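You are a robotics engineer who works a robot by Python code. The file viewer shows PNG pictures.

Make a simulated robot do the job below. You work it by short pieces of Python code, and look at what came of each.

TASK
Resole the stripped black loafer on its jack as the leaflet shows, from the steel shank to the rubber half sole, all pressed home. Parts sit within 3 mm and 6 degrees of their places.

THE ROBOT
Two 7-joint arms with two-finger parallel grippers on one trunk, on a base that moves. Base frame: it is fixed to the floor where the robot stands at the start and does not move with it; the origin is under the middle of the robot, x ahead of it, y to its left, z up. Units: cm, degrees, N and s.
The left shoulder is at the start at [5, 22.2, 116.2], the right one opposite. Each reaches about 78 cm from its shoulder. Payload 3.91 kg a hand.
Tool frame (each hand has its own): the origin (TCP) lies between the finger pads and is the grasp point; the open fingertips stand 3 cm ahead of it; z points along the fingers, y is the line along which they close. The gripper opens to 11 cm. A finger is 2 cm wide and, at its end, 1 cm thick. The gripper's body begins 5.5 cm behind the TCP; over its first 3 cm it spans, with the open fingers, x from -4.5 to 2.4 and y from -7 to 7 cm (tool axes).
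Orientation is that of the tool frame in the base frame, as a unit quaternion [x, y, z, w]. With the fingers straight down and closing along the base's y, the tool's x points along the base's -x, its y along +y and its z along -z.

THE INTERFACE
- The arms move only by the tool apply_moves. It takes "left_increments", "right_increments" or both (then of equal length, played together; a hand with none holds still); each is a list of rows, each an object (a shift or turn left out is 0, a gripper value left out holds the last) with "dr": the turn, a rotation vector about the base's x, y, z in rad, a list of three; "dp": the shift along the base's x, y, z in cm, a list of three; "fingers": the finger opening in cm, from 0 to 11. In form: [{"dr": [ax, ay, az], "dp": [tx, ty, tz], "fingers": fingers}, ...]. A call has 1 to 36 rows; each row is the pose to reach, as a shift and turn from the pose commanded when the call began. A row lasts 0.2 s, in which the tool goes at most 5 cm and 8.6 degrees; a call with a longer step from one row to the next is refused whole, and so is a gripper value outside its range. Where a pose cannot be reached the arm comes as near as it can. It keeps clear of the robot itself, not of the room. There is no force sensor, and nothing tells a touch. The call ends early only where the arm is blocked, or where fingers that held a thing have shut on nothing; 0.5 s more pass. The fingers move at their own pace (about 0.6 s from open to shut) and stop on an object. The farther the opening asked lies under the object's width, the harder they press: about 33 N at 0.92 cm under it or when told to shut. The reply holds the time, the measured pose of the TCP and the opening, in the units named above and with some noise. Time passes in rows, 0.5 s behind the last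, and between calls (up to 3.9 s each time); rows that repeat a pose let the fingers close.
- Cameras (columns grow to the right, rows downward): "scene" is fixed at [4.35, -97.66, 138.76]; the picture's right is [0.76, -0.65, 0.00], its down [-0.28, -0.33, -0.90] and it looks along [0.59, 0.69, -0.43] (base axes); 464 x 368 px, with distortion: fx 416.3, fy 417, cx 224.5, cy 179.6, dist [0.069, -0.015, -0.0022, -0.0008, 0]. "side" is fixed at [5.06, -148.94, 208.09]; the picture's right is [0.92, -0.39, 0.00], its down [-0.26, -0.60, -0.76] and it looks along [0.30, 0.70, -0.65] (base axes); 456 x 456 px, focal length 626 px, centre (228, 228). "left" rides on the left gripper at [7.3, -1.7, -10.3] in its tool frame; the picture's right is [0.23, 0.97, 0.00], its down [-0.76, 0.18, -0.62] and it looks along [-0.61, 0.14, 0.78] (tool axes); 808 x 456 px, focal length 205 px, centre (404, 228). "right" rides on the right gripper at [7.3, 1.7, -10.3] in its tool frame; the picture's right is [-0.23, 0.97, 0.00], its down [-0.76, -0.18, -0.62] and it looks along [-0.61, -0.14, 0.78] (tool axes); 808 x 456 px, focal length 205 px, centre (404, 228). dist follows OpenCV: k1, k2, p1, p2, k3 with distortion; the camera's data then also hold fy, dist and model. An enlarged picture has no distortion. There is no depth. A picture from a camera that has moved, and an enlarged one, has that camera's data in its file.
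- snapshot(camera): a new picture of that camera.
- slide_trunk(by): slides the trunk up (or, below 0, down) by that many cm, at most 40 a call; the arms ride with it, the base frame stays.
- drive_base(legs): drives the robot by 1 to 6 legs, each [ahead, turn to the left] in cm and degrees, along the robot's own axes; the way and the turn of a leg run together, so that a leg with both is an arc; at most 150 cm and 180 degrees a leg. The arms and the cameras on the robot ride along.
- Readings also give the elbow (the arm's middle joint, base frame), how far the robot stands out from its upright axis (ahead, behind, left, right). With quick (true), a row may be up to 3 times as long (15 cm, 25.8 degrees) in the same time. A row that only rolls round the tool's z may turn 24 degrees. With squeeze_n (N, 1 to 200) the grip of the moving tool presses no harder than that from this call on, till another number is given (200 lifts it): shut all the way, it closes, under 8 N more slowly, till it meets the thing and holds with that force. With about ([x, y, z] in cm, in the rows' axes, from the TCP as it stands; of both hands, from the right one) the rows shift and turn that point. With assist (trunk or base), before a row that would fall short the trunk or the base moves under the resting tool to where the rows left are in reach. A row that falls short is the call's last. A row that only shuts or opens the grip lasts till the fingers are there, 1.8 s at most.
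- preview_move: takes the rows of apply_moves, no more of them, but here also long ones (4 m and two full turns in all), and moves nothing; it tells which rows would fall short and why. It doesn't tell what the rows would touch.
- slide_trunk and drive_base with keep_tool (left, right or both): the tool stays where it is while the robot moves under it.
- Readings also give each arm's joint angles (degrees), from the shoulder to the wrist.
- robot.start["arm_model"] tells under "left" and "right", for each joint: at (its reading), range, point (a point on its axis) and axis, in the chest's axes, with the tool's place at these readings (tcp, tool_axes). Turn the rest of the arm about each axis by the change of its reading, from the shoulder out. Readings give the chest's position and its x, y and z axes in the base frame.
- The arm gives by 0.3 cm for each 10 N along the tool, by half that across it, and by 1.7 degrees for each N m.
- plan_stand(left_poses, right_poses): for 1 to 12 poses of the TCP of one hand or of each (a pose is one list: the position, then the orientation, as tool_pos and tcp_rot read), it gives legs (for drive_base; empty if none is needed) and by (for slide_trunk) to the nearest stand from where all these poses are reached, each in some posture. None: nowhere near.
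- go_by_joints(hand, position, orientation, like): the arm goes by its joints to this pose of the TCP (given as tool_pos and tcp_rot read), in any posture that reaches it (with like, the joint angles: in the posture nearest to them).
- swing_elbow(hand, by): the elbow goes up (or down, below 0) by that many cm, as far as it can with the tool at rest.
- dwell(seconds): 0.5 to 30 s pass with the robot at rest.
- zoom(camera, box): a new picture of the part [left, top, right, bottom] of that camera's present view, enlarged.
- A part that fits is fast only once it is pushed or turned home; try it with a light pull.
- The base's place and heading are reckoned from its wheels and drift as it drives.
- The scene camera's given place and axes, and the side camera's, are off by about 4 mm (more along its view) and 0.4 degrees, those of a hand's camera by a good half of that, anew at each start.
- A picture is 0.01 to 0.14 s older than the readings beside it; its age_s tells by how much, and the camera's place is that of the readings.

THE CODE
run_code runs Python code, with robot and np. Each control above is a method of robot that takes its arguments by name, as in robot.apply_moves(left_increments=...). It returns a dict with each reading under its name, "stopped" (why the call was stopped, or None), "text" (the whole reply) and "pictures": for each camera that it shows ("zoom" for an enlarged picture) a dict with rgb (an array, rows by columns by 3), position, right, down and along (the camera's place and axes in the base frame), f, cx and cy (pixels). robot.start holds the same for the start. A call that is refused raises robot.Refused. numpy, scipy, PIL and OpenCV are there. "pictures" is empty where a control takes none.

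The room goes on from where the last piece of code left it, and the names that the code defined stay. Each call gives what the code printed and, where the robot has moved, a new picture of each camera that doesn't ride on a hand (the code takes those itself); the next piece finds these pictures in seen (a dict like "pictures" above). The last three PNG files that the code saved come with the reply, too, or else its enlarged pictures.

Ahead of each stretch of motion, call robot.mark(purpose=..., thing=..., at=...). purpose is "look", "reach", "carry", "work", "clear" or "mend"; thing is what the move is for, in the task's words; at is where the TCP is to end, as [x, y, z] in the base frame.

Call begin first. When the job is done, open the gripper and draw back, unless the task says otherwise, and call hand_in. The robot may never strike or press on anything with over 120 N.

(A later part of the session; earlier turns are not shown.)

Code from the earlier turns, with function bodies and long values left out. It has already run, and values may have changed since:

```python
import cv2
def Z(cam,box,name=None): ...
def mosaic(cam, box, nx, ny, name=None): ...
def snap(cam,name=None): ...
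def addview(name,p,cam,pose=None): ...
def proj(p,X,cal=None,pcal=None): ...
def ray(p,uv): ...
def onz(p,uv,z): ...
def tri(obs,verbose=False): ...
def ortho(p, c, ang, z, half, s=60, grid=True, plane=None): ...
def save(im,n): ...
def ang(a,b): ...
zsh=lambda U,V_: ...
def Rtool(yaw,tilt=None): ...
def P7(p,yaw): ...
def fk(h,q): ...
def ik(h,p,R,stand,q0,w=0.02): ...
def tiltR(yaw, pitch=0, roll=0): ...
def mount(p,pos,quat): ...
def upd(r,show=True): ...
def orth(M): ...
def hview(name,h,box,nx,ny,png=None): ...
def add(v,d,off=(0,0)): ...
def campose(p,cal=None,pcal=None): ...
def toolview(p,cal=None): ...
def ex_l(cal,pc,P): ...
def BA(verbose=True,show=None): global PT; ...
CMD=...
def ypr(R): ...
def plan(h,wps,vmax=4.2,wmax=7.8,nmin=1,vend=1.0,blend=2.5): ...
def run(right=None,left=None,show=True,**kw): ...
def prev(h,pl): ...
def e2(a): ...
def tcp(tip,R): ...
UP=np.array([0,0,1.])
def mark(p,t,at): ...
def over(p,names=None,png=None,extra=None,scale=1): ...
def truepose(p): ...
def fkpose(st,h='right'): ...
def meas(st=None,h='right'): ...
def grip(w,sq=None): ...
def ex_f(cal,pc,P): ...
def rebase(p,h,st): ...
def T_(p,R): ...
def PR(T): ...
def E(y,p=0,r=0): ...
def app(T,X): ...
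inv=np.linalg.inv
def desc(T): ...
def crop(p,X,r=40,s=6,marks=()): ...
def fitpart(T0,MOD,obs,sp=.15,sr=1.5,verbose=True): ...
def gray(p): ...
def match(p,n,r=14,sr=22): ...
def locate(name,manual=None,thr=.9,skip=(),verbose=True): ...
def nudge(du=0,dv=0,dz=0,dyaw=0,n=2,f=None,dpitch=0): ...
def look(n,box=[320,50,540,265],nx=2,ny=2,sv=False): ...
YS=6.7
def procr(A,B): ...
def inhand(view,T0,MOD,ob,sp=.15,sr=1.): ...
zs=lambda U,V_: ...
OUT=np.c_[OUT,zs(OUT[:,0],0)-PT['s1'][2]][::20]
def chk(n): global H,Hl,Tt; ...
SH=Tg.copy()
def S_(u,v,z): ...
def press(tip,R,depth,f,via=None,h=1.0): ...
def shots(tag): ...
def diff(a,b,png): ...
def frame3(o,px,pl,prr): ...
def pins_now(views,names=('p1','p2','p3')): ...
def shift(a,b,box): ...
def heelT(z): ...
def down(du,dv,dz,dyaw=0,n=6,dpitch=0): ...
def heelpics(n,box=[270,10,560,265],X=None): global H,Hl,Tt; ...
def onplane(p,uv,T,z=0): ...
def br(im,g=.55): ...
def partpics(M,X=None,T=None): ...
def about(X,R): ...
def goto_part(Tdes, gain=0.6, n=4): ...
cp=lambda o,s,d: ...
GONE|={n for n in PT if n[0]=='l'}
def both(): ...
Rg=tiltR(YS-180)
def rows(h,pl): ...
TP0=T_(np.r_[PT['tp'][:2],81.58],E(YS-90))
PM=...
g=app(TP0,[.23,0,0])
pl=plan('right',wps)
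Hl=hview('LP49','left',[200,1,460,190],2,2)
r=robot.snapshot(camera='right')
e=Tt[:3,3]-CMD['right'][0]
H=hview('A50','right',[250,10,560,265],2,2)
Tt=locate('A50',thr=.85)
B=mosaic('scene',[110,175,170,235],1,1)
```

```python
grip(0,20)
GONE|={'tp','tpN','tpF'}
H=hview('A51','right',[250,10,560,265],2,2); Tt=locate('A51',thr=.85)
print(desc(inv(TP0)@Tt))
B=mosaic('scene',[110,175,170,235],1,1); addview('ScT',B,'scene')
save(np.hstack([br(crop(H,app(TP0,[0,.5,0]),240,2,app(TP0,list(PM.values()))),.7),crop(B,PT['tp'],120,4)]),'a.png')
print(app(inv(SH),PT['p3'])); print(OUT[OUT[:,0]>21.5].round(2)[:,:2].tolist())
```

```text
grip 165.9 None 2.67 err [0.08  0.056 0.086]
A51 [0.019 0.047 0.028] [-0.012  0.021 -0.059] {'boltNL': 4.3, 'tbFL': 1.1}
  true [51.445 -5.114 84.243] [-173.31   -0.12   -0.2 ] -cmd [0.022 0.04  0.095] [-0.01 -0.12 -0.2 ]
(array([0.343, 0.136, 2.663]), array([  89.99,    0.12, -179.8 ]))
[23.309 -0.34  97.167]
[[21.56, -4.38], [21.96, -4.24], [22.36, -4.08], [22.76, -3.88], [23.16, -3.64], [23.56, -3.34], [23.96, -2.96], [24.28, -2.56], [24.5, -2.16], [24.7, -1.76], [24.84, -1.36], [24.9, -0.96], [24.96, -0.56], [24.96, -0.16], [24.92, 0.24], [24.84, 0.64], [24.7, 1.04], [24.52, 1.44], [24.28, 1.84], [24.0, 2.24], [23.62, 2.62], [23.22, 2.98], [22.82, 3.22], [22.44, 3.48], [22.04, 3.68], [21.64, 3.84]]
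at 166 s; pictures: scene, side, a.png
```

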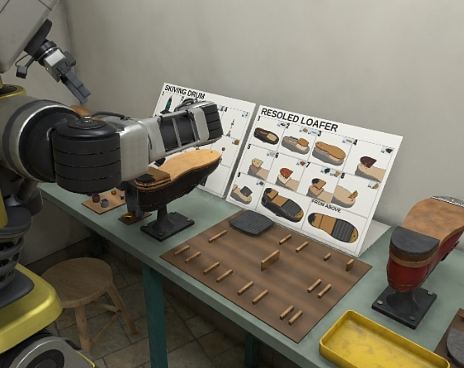

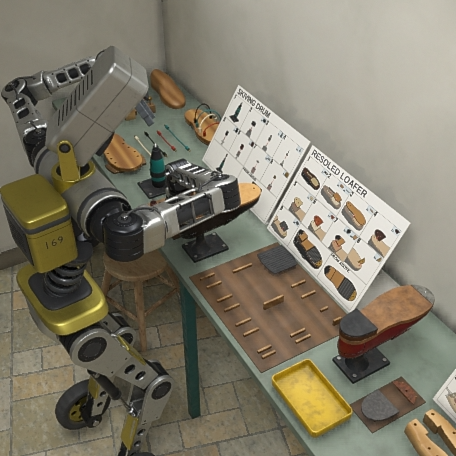

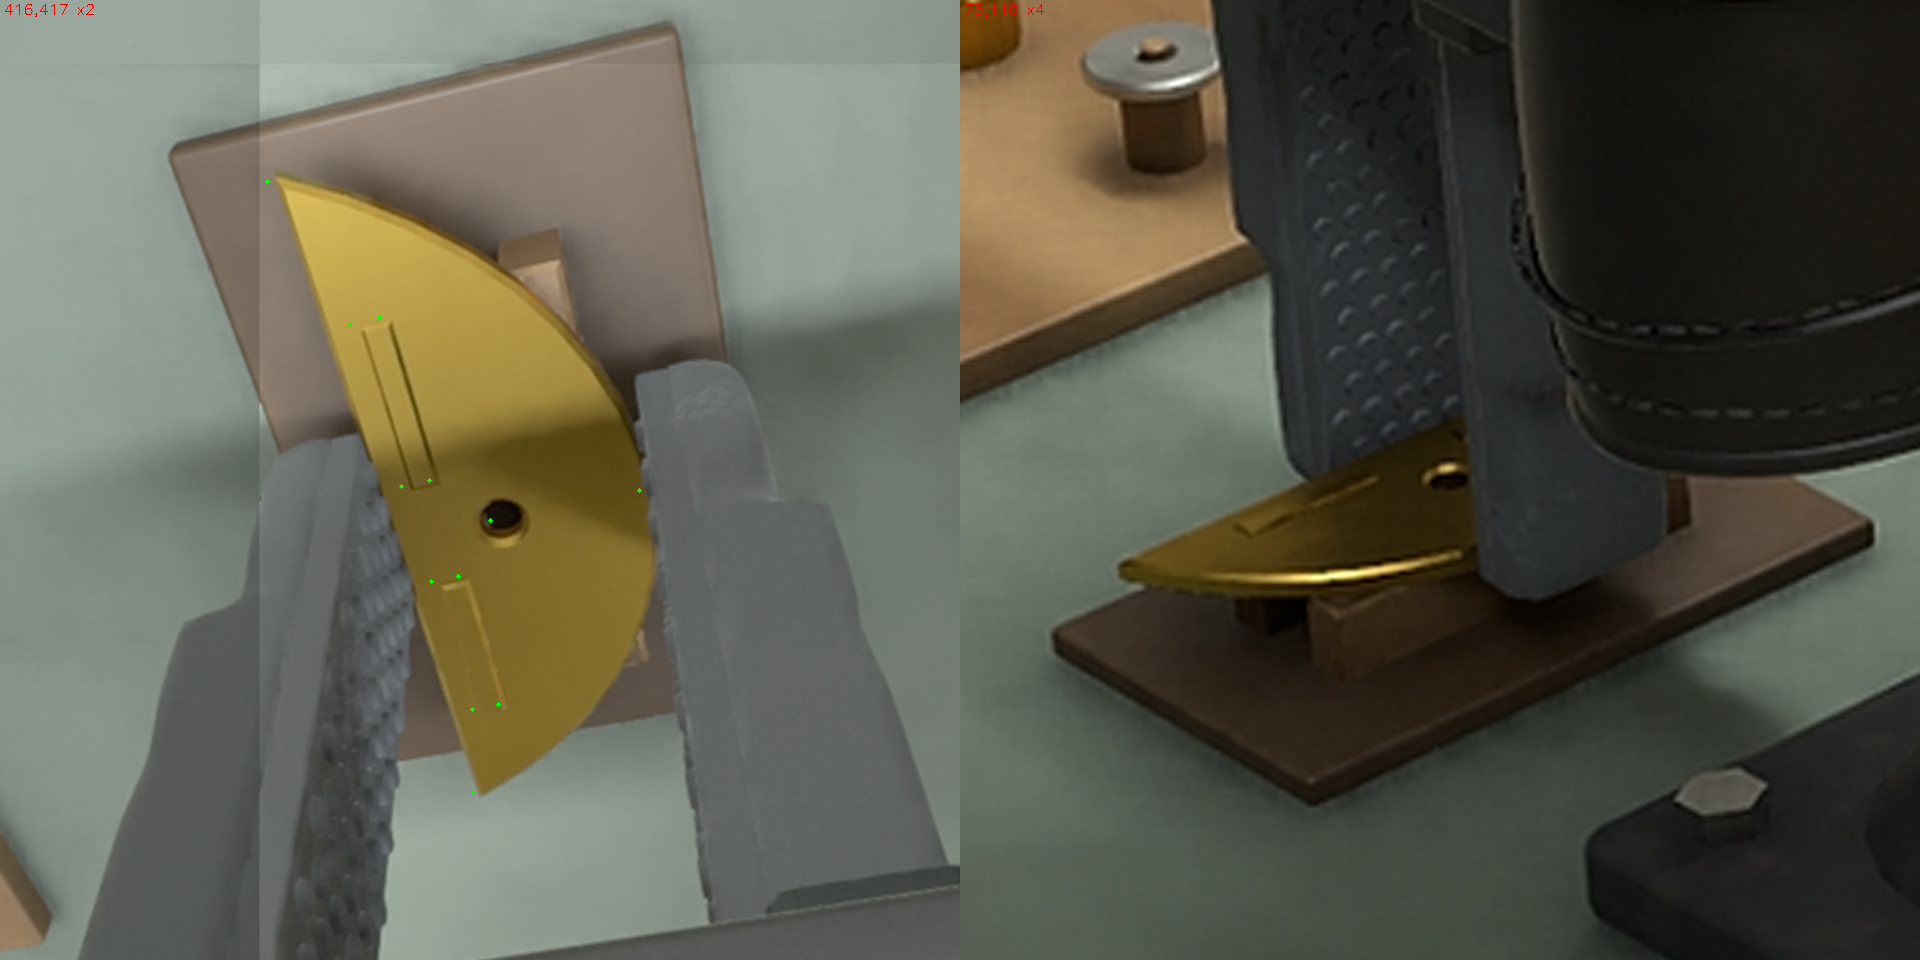

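```python
ob=cp((416,417),2,dict(o=(503,523),L=(277,177),R=(482,797),a2=(392,322),a3=(361,329),a1=(440,484),a4=(412,490),b1=(469,580),b4=(441,586),b2=(508,708)))
Tin=inhand('A51',inv(Tt)@TP0@T_([.1,0,0],E(0)),PM,ob,.08,.7); print(desc(Tin))
Tg=T_(np.r_[PT['p3'][:2],97.2],E(YS))
p,R=PR(Tg@inv(Tin)); print(p,ypr(R)); R=tiltR(ypr(R)[0])
c=CMD['right'][0]
wps=[(c+[0,.3,4],Rg),(c+[0,.8,13],Rg),(np.array([56,-4.5,103.]),tiltR(-155)),(p+[-3,1.5,3.5],tiltR(-92)),(p+UP*1.1,R)]
pl=plan('right',wps); prev('right',pl)
mark('carry','brass toe plate',p); run(right=pl)
def toepics(n,X=None):
    global H,Hl,Tt,B
    H=hview('A%d'%n,'right',[230,10,600,265],3,2); Hl=hview('LP%d'%n,'left',[270,90,400,215],2,2)
    Tt=locate('A%d'%n,thr=.85); locate('LP%d'%n,thr=.85)
    B=mosaic('scene',[175,130,235,180],1,1); addview('ScT',B,'scene'); X=PT['p3'] if X is None else X
    W_=list(app(Tt@Tin,list(PM.values())))+[PT['p3']]
    save(np.hstack([crop(H,X,300,1),crop(Hl,X,100,3),crop(B,X,150,2)]),'a.png')
    save(np.hstack([crop(H,X,240,2,W_),crop(B,X,96,5,W_)]),'b.png'); print(desc(inv(Tg)@Tt@Tin))
toepics(52)
```

```text
fit d [ 0.02 -0.01  0.1   0.03  0.08 -0.04] sd [0.01 0.04 0.06 0.48 0.68 0.21] res [-0.6  0.4  1.   3.1  0.1 -0.1 -0.5 -1.  -0.3 -1.   0.1 -0.  -0.1 -0.1  0.1  0.1  0.5 -0.3 -0.1  0.2]
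(array([-0.137, -0.218,  2.568]), array([  90.03,    0.13, -179.84]))
[ 71.979 -13.806  99.767] [-83.271  -0.156  -0.128]
18 every row is in reach
right t 169.9 n 18 cmd [ 71.979 -13.806 100.867] [-83.27   0.     0.  ] err [-0.149 -0.014 -0.097] ypr [-83.27   0.15   0.17] w 2.67 q [95.4, 7.5, -93.2, 53.9, -84.4, 91.1, -37.4] elb [55.52, -37.7, 118.86] chest [16.36, -21.89, 116.31]
A52 [-0.017  0.087  0.037] [-0.042  0.001 -0.028] {'boltNL': 1.6, 'boltFL': 2.1, 'h4': 4.5, 'tbNL': 0.7, 'tbFL': 5.9}
  true [ 71.892 -13.937 100.806] [-83.24   0.01   0.15] -cmd [-0.087 -0.132 -0.061] [0.04 0.01 0.15]
LP52 [ 0.001 -0.021 -0.015] [0.049 0.012 0.051] {'matBR': 0.3, 'matBL': 1.6, 'f2': 0.5, 'f4': 1.3, 'f1': 0.3, 'f3': 0.6}
(array([-0.09 , -0.113,  1.038]), array([ 0.04, -0.27,  0.16]))
at 170 s; pictures: scene, side, a.png, b.png
```

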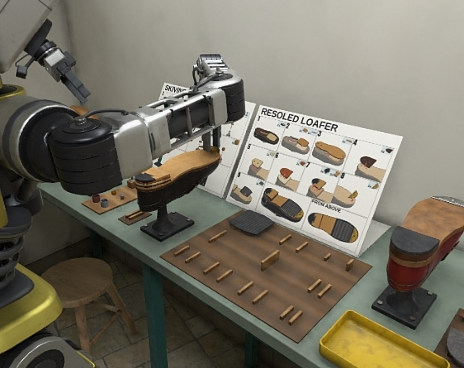

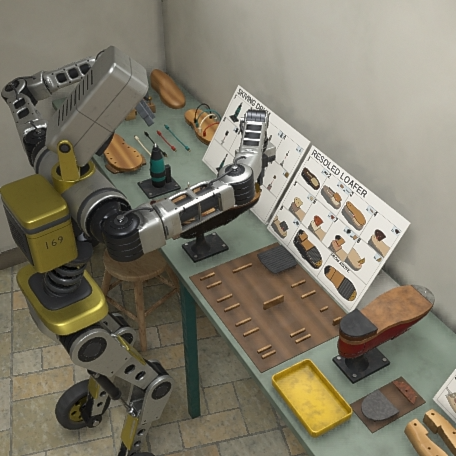

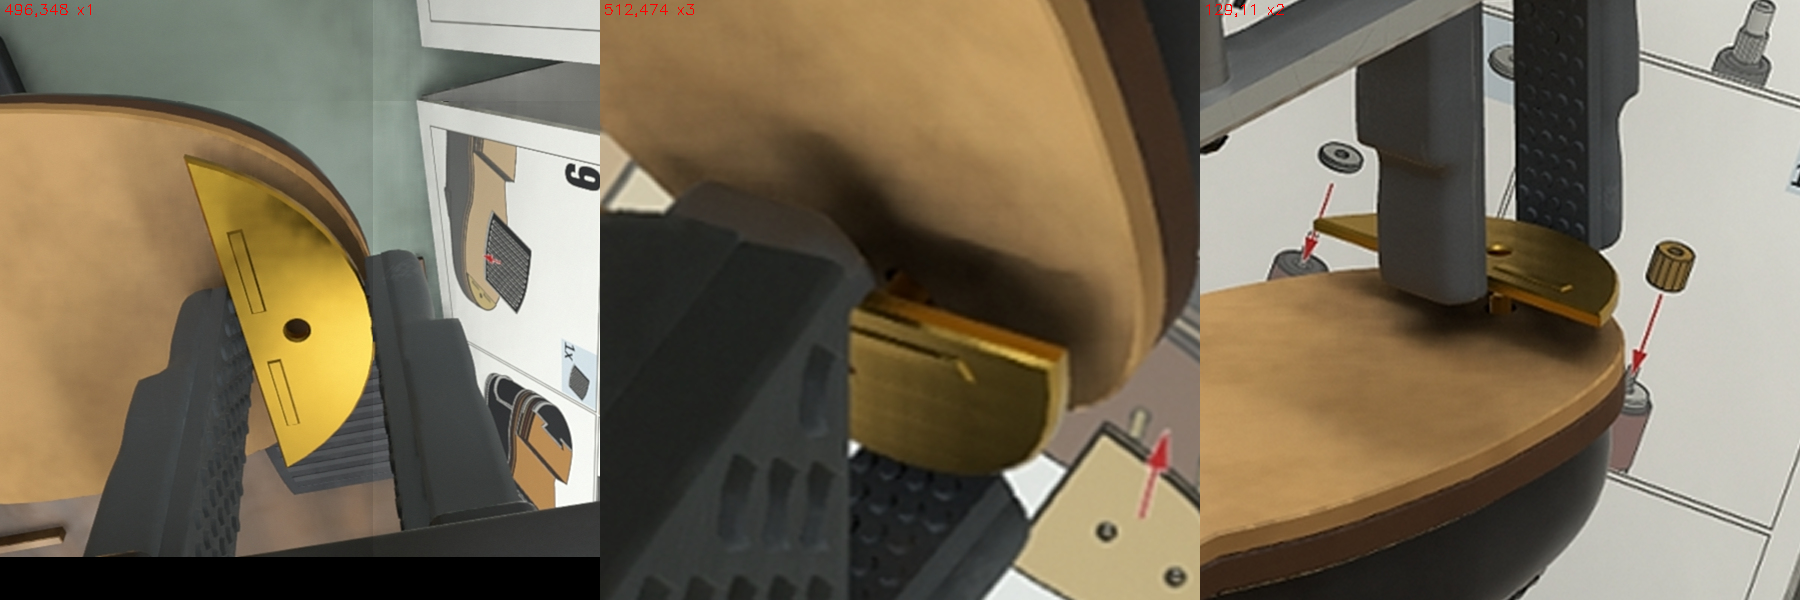

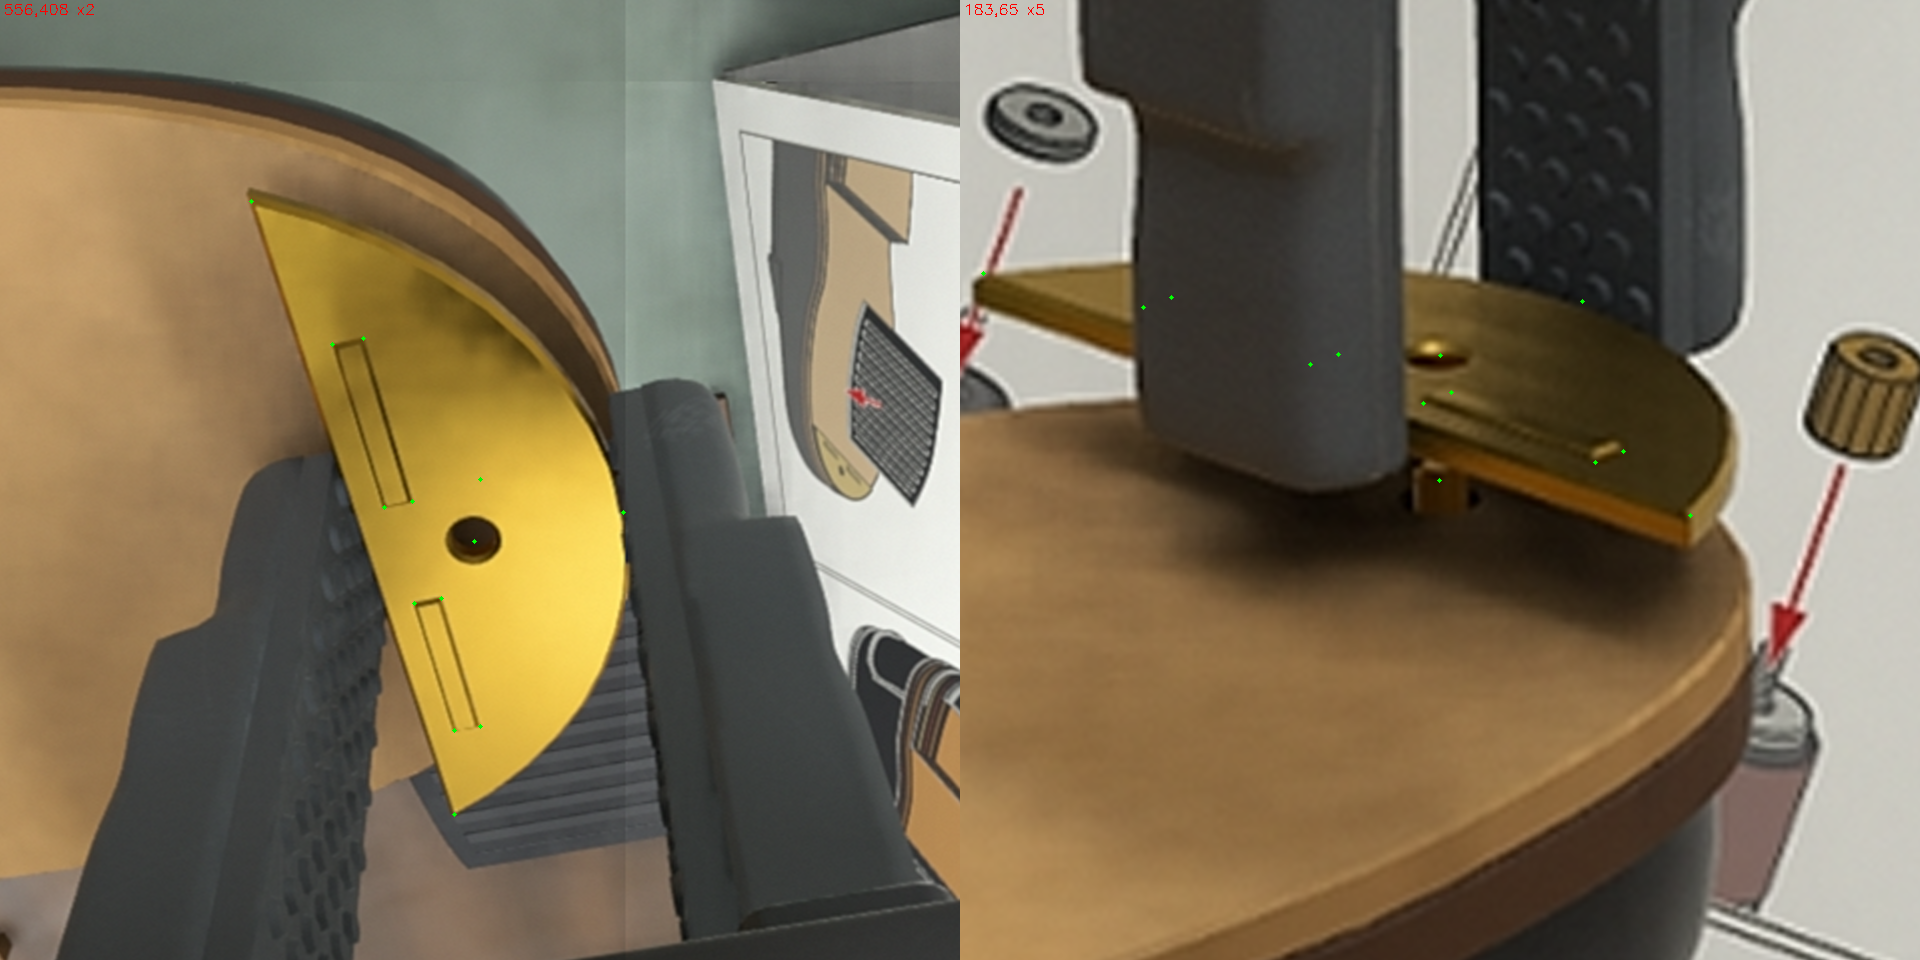

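```python
OW=app(SH,OUT)+UP*(95.33 if app(SH,OUT)[0,2]<50 else 0); print(OW[0])
W_=list(app(Tt@Tin,list(PM.values())))+[PT['p3'],PT['p3']-UP*.25]
save(br(np.hstack([crop(H,PT['p3']-e2(YS)*2,240,2,W_+list(OW)),crop(Hl,PT['p3'],96,5,W_+list(OW))]),.6),'b.png')
zp=(Tt@Tin)[2,3]
save(np.hstack([ortho(H,PT['p3'],YS,z,(-5,2.4,-5.5,6),110) for z in (96.92,zp)]),'a.png')
```

```text
[64.501 -9.574 96.923]
at 170 s; pictures: b.png, a.png
```

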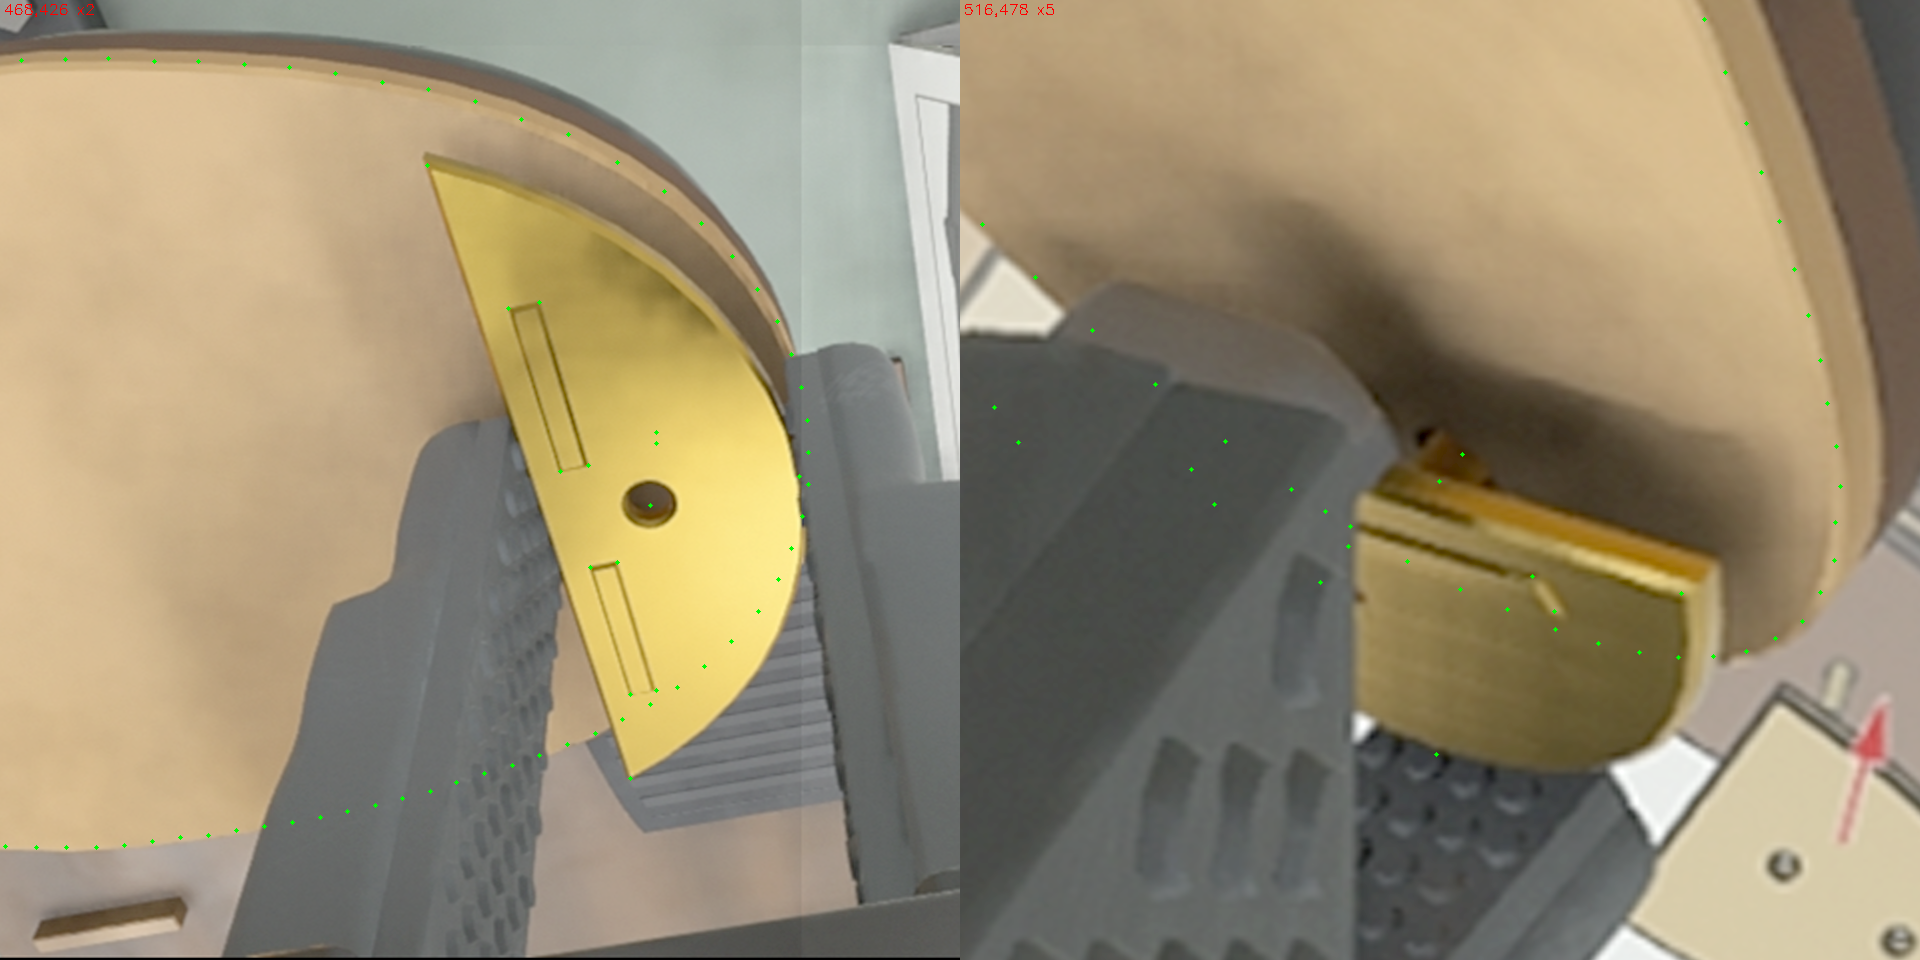

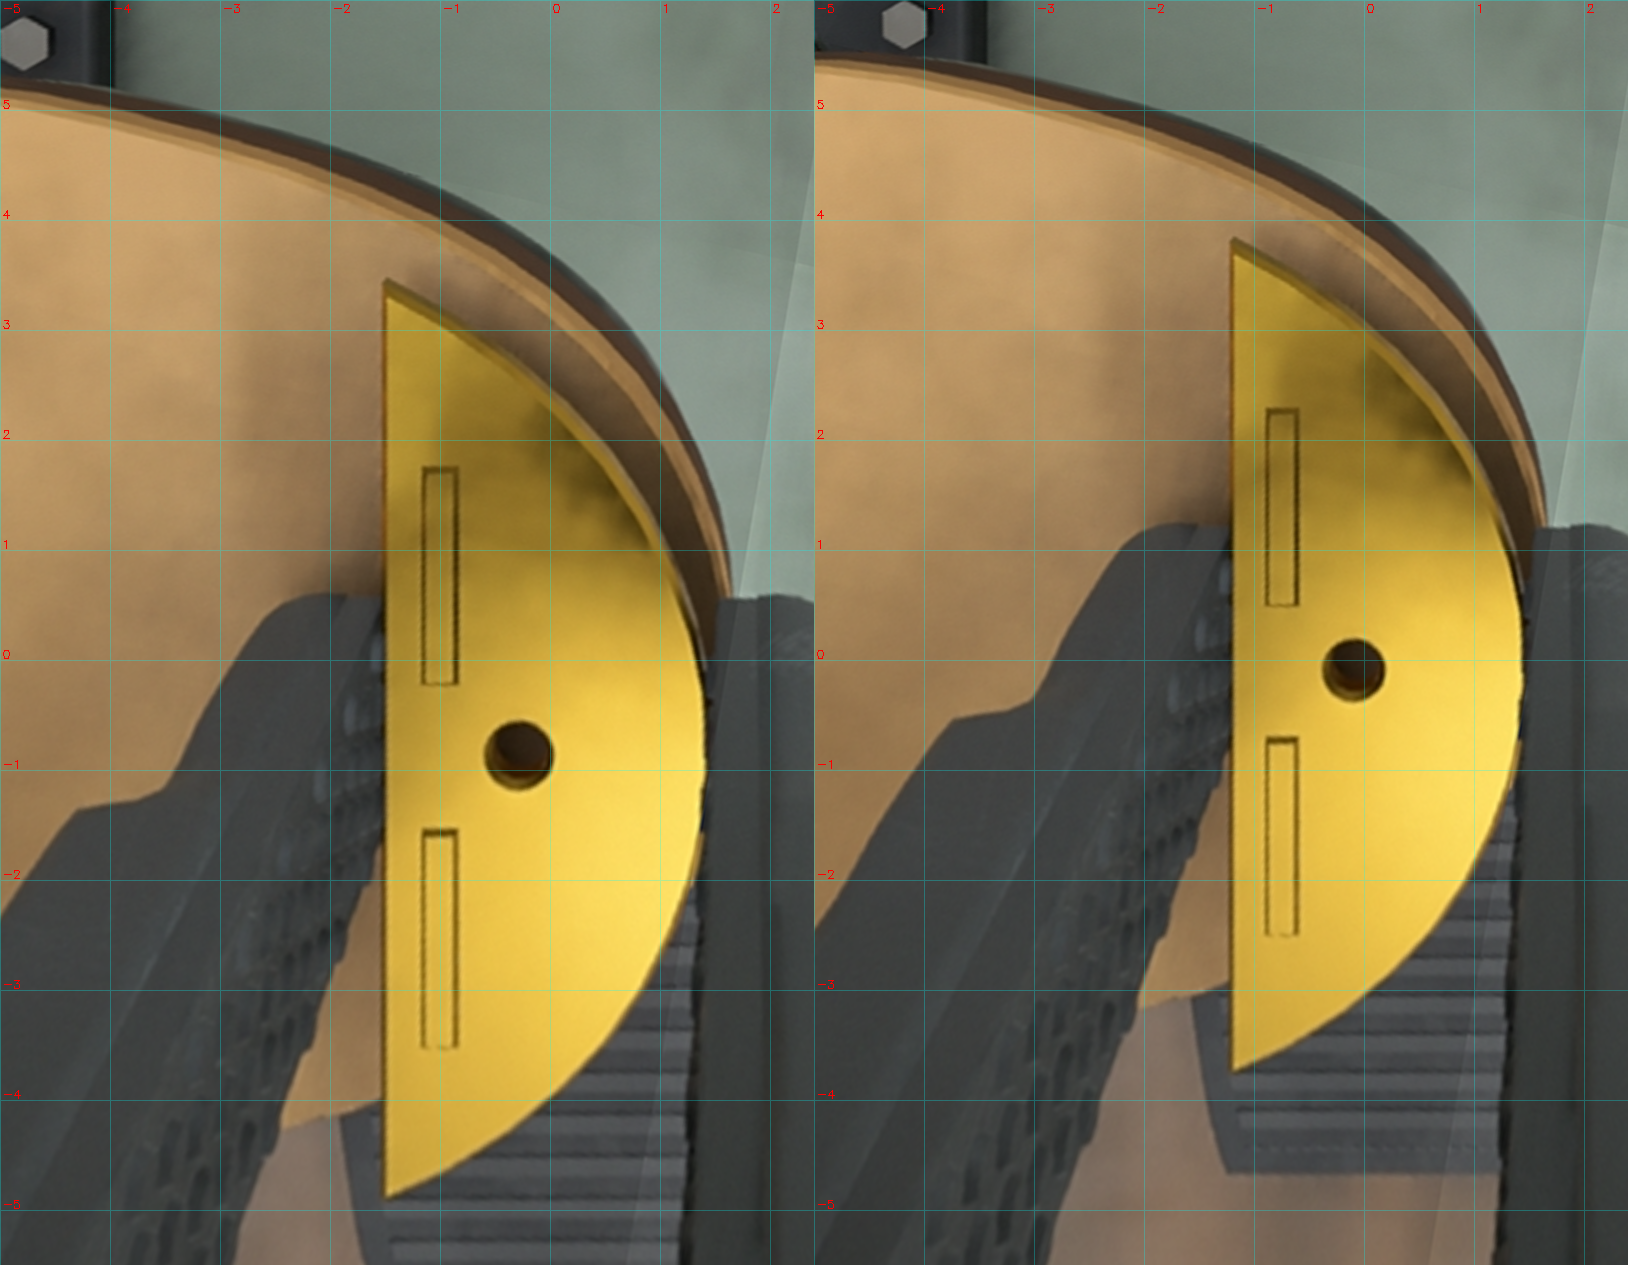

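```python
down(.07,.03,-.62,n=4)
toepics(53)
W_=list(app(Tt@Tin,list(PM.values())))+[PT['p3'],PT['p3']-UP*.25]
save(br(np.hstack([crop(H,PT['p3']-e2(YS)*2,240,2,W_+list(OW)),crop(Hl,PT['p3'],96,5,W_+list(OW))]),.6),'a.png')
```

```text
right t 171.0 n 4 cmd [ 72.045 -13.768 100.247] [-83.27   0.     0.  ] err [-0.055 -0.112 -0.157] ypr [-83.35   0.08   0.09] w 2.67 q [94.8, 7.3, -93.4, 53.5, -84.7, 90.5, -37.6] elb [55.86, -37.34, 118.59] chest [16.36, -21.88, 116.31]
A53 [-0.042  0.043  0.047] [-0.054 -0.006  0.007] {'boltNL': 0.6, 'boltFL': 1.4, 'h4': 4.5, 'tbFL': 7.6}
  true [ 72.006 -13.901 100.131] [-83.33  -0.02   0.14] -cmd [-0.04  -0.133 -0.116] [-0.06 -0.02  0.14]
LP53 [-0.002 -0.026 -0.014] [0.049 0.011 0.043] {'matBR': 0.3, 'matBL': 1.5, 'f2': 0.5, 'f4': 1.1, 'f1': 0.3, 'f3': 0.6}
(array([ 0.027, -0.091,  0.363]), array([-0.06, -0.27,  0.14]))
at 171 s; pictures: scene, side, b.png, a.png
```

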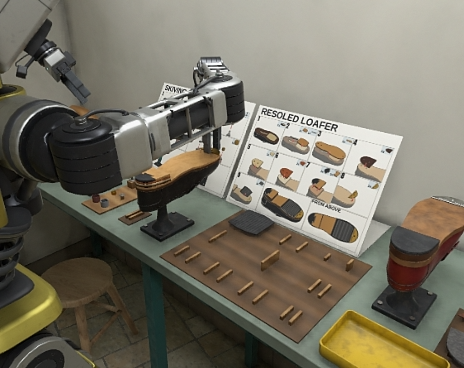

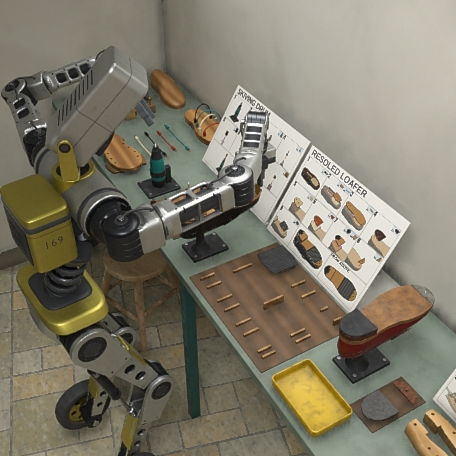

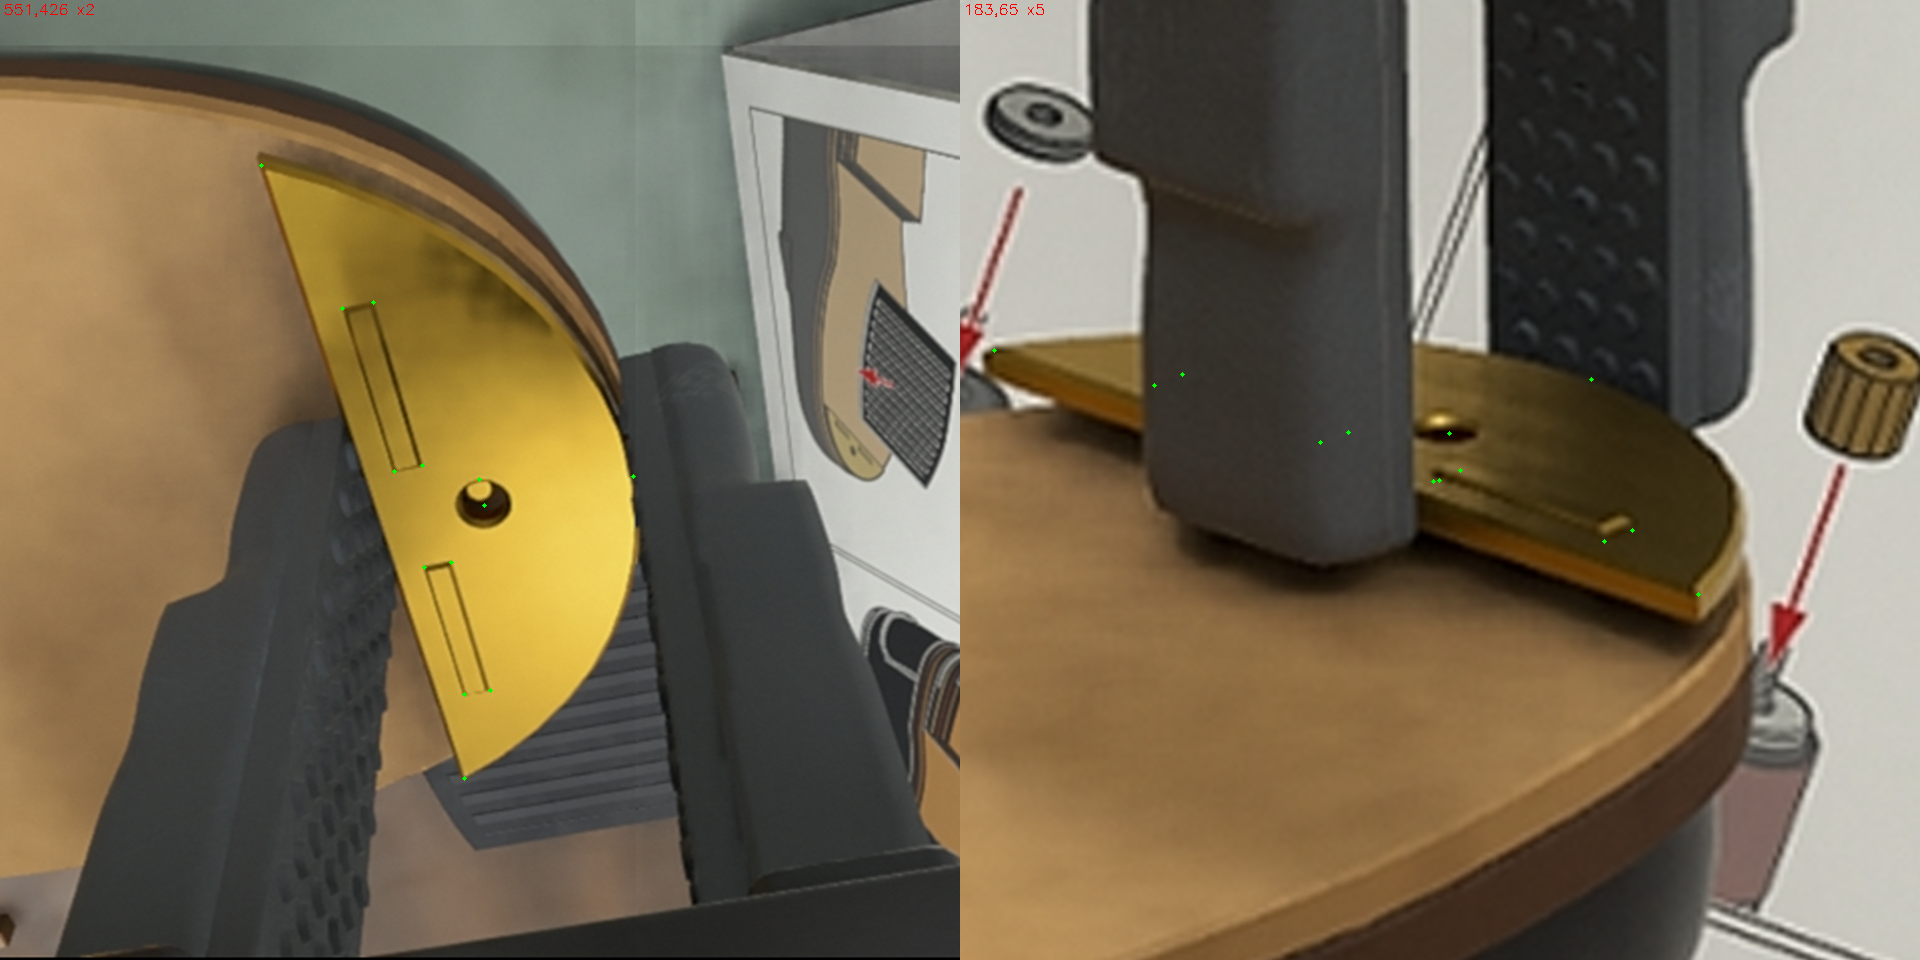

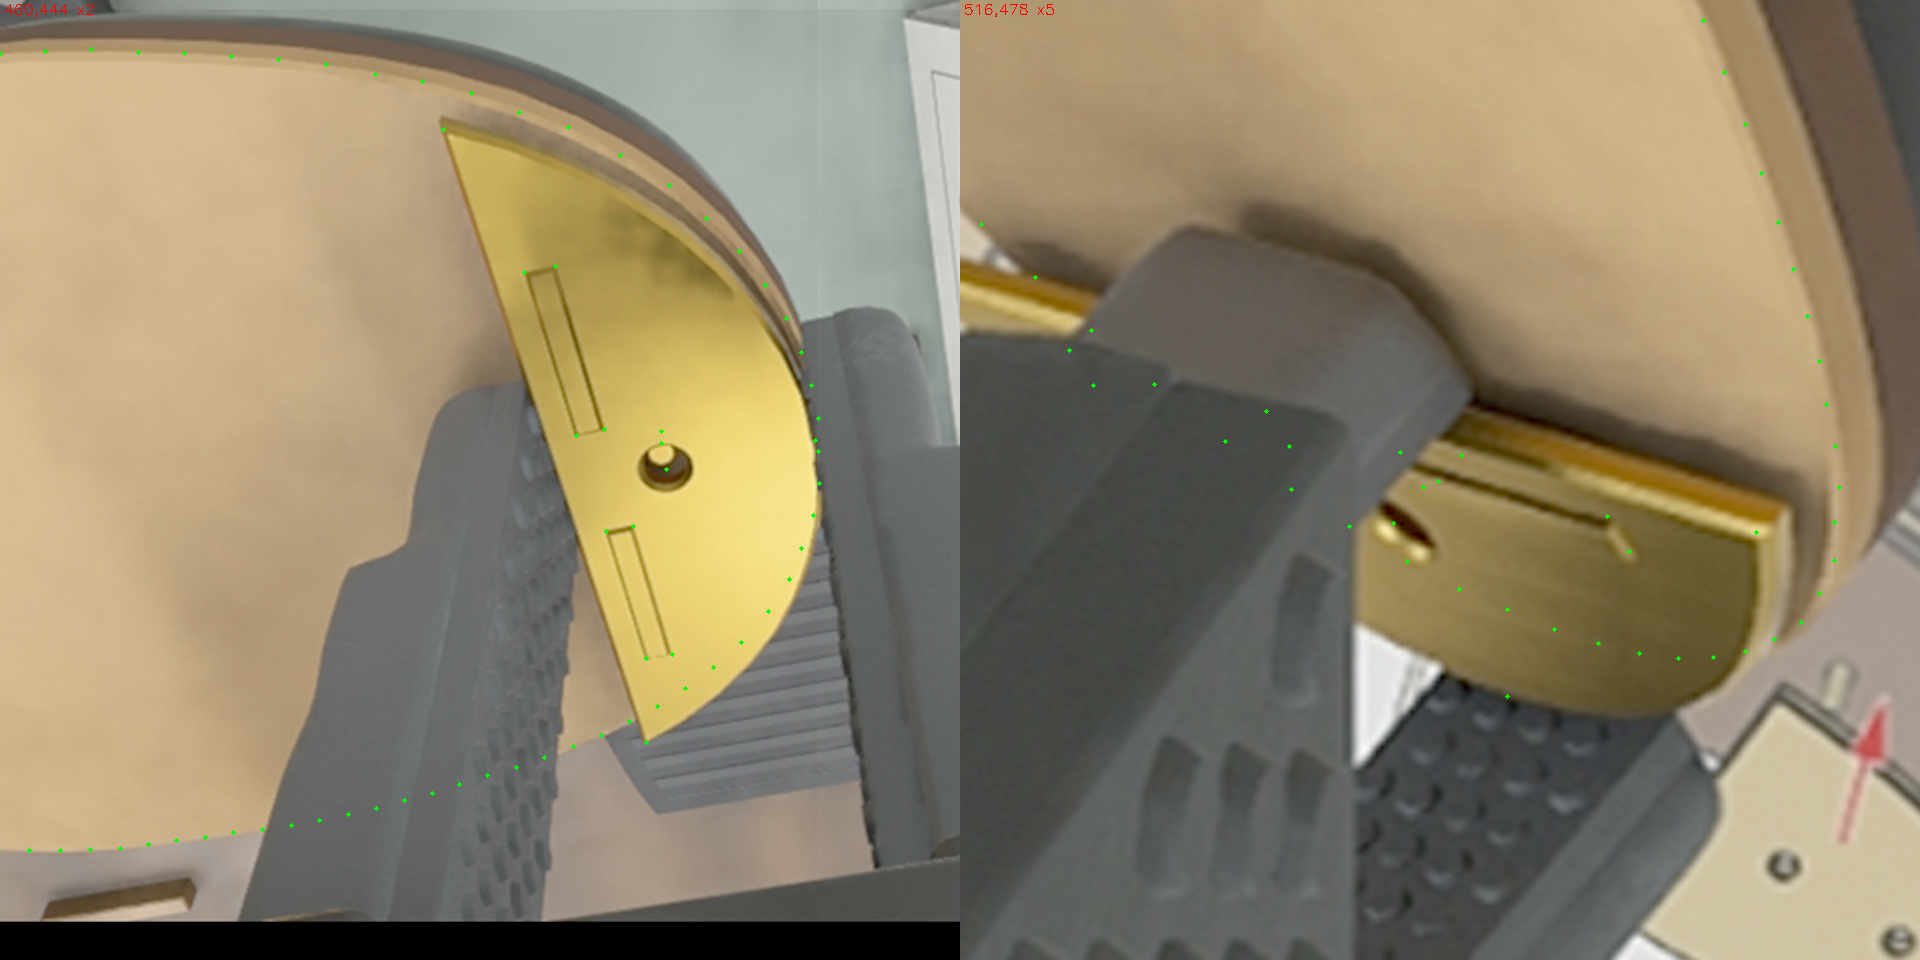

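```python
mark('work','brass toe plate',CMD['right'][0]-UP*.75)
down(-.04,.01,-.75,n=5)
toepics(54)
W_=list(app(Tt@Tin,list(PM.values())))+[PT['p3'],PT['p3']-UP*.25]
save(br(np.hstack([crop(H,PT['p3']-e2(YS)*2,240,2),crop(Hl,PT['p3'],96,5)]),.6),'a.png')
```

```text
right t 172.1 n 5 cmd [ 72.005 -13.762  99.497] [-83.27   0.     0.  ] err [-0.045 -0.028  0.423] ypr [-83.35   0.15   0.17] w 2.67 q [94.5, 7.3, -93.4, 53.6, -84.8, 90.3, -37.5] elb [55.4, -37.58, 118.61] chest [16.31, -21.89, 116.33]
A54 [-0.028  0.082  0.06 ] [-0.076  0.     0.001] {'boltNL': 0.4, 'boltFL': 1.3, 'h4': 5.0, 'tbFL': 7.6}
  true [ 71.949 -13.883  99.953] [-83.35   0.04   0.14] -cmd [-0.056 -0.121  0.456] [-0.07  0.04  0.14]
LP54 [-0.007 -0.011 -0.002] [0.017 0.026 0.031] {'matBR': 0.6, 'matBL': 1.9, 'f2': 0.7, 'f4': 1.3, 'f1': 0.4, 'f3': 0.6}
(array([-0.028, -0.064,  0.185]), array([-0.08, -0.27,  0.2 ]))
at 172 s; pictures: scene, side, b.png, a.png
```

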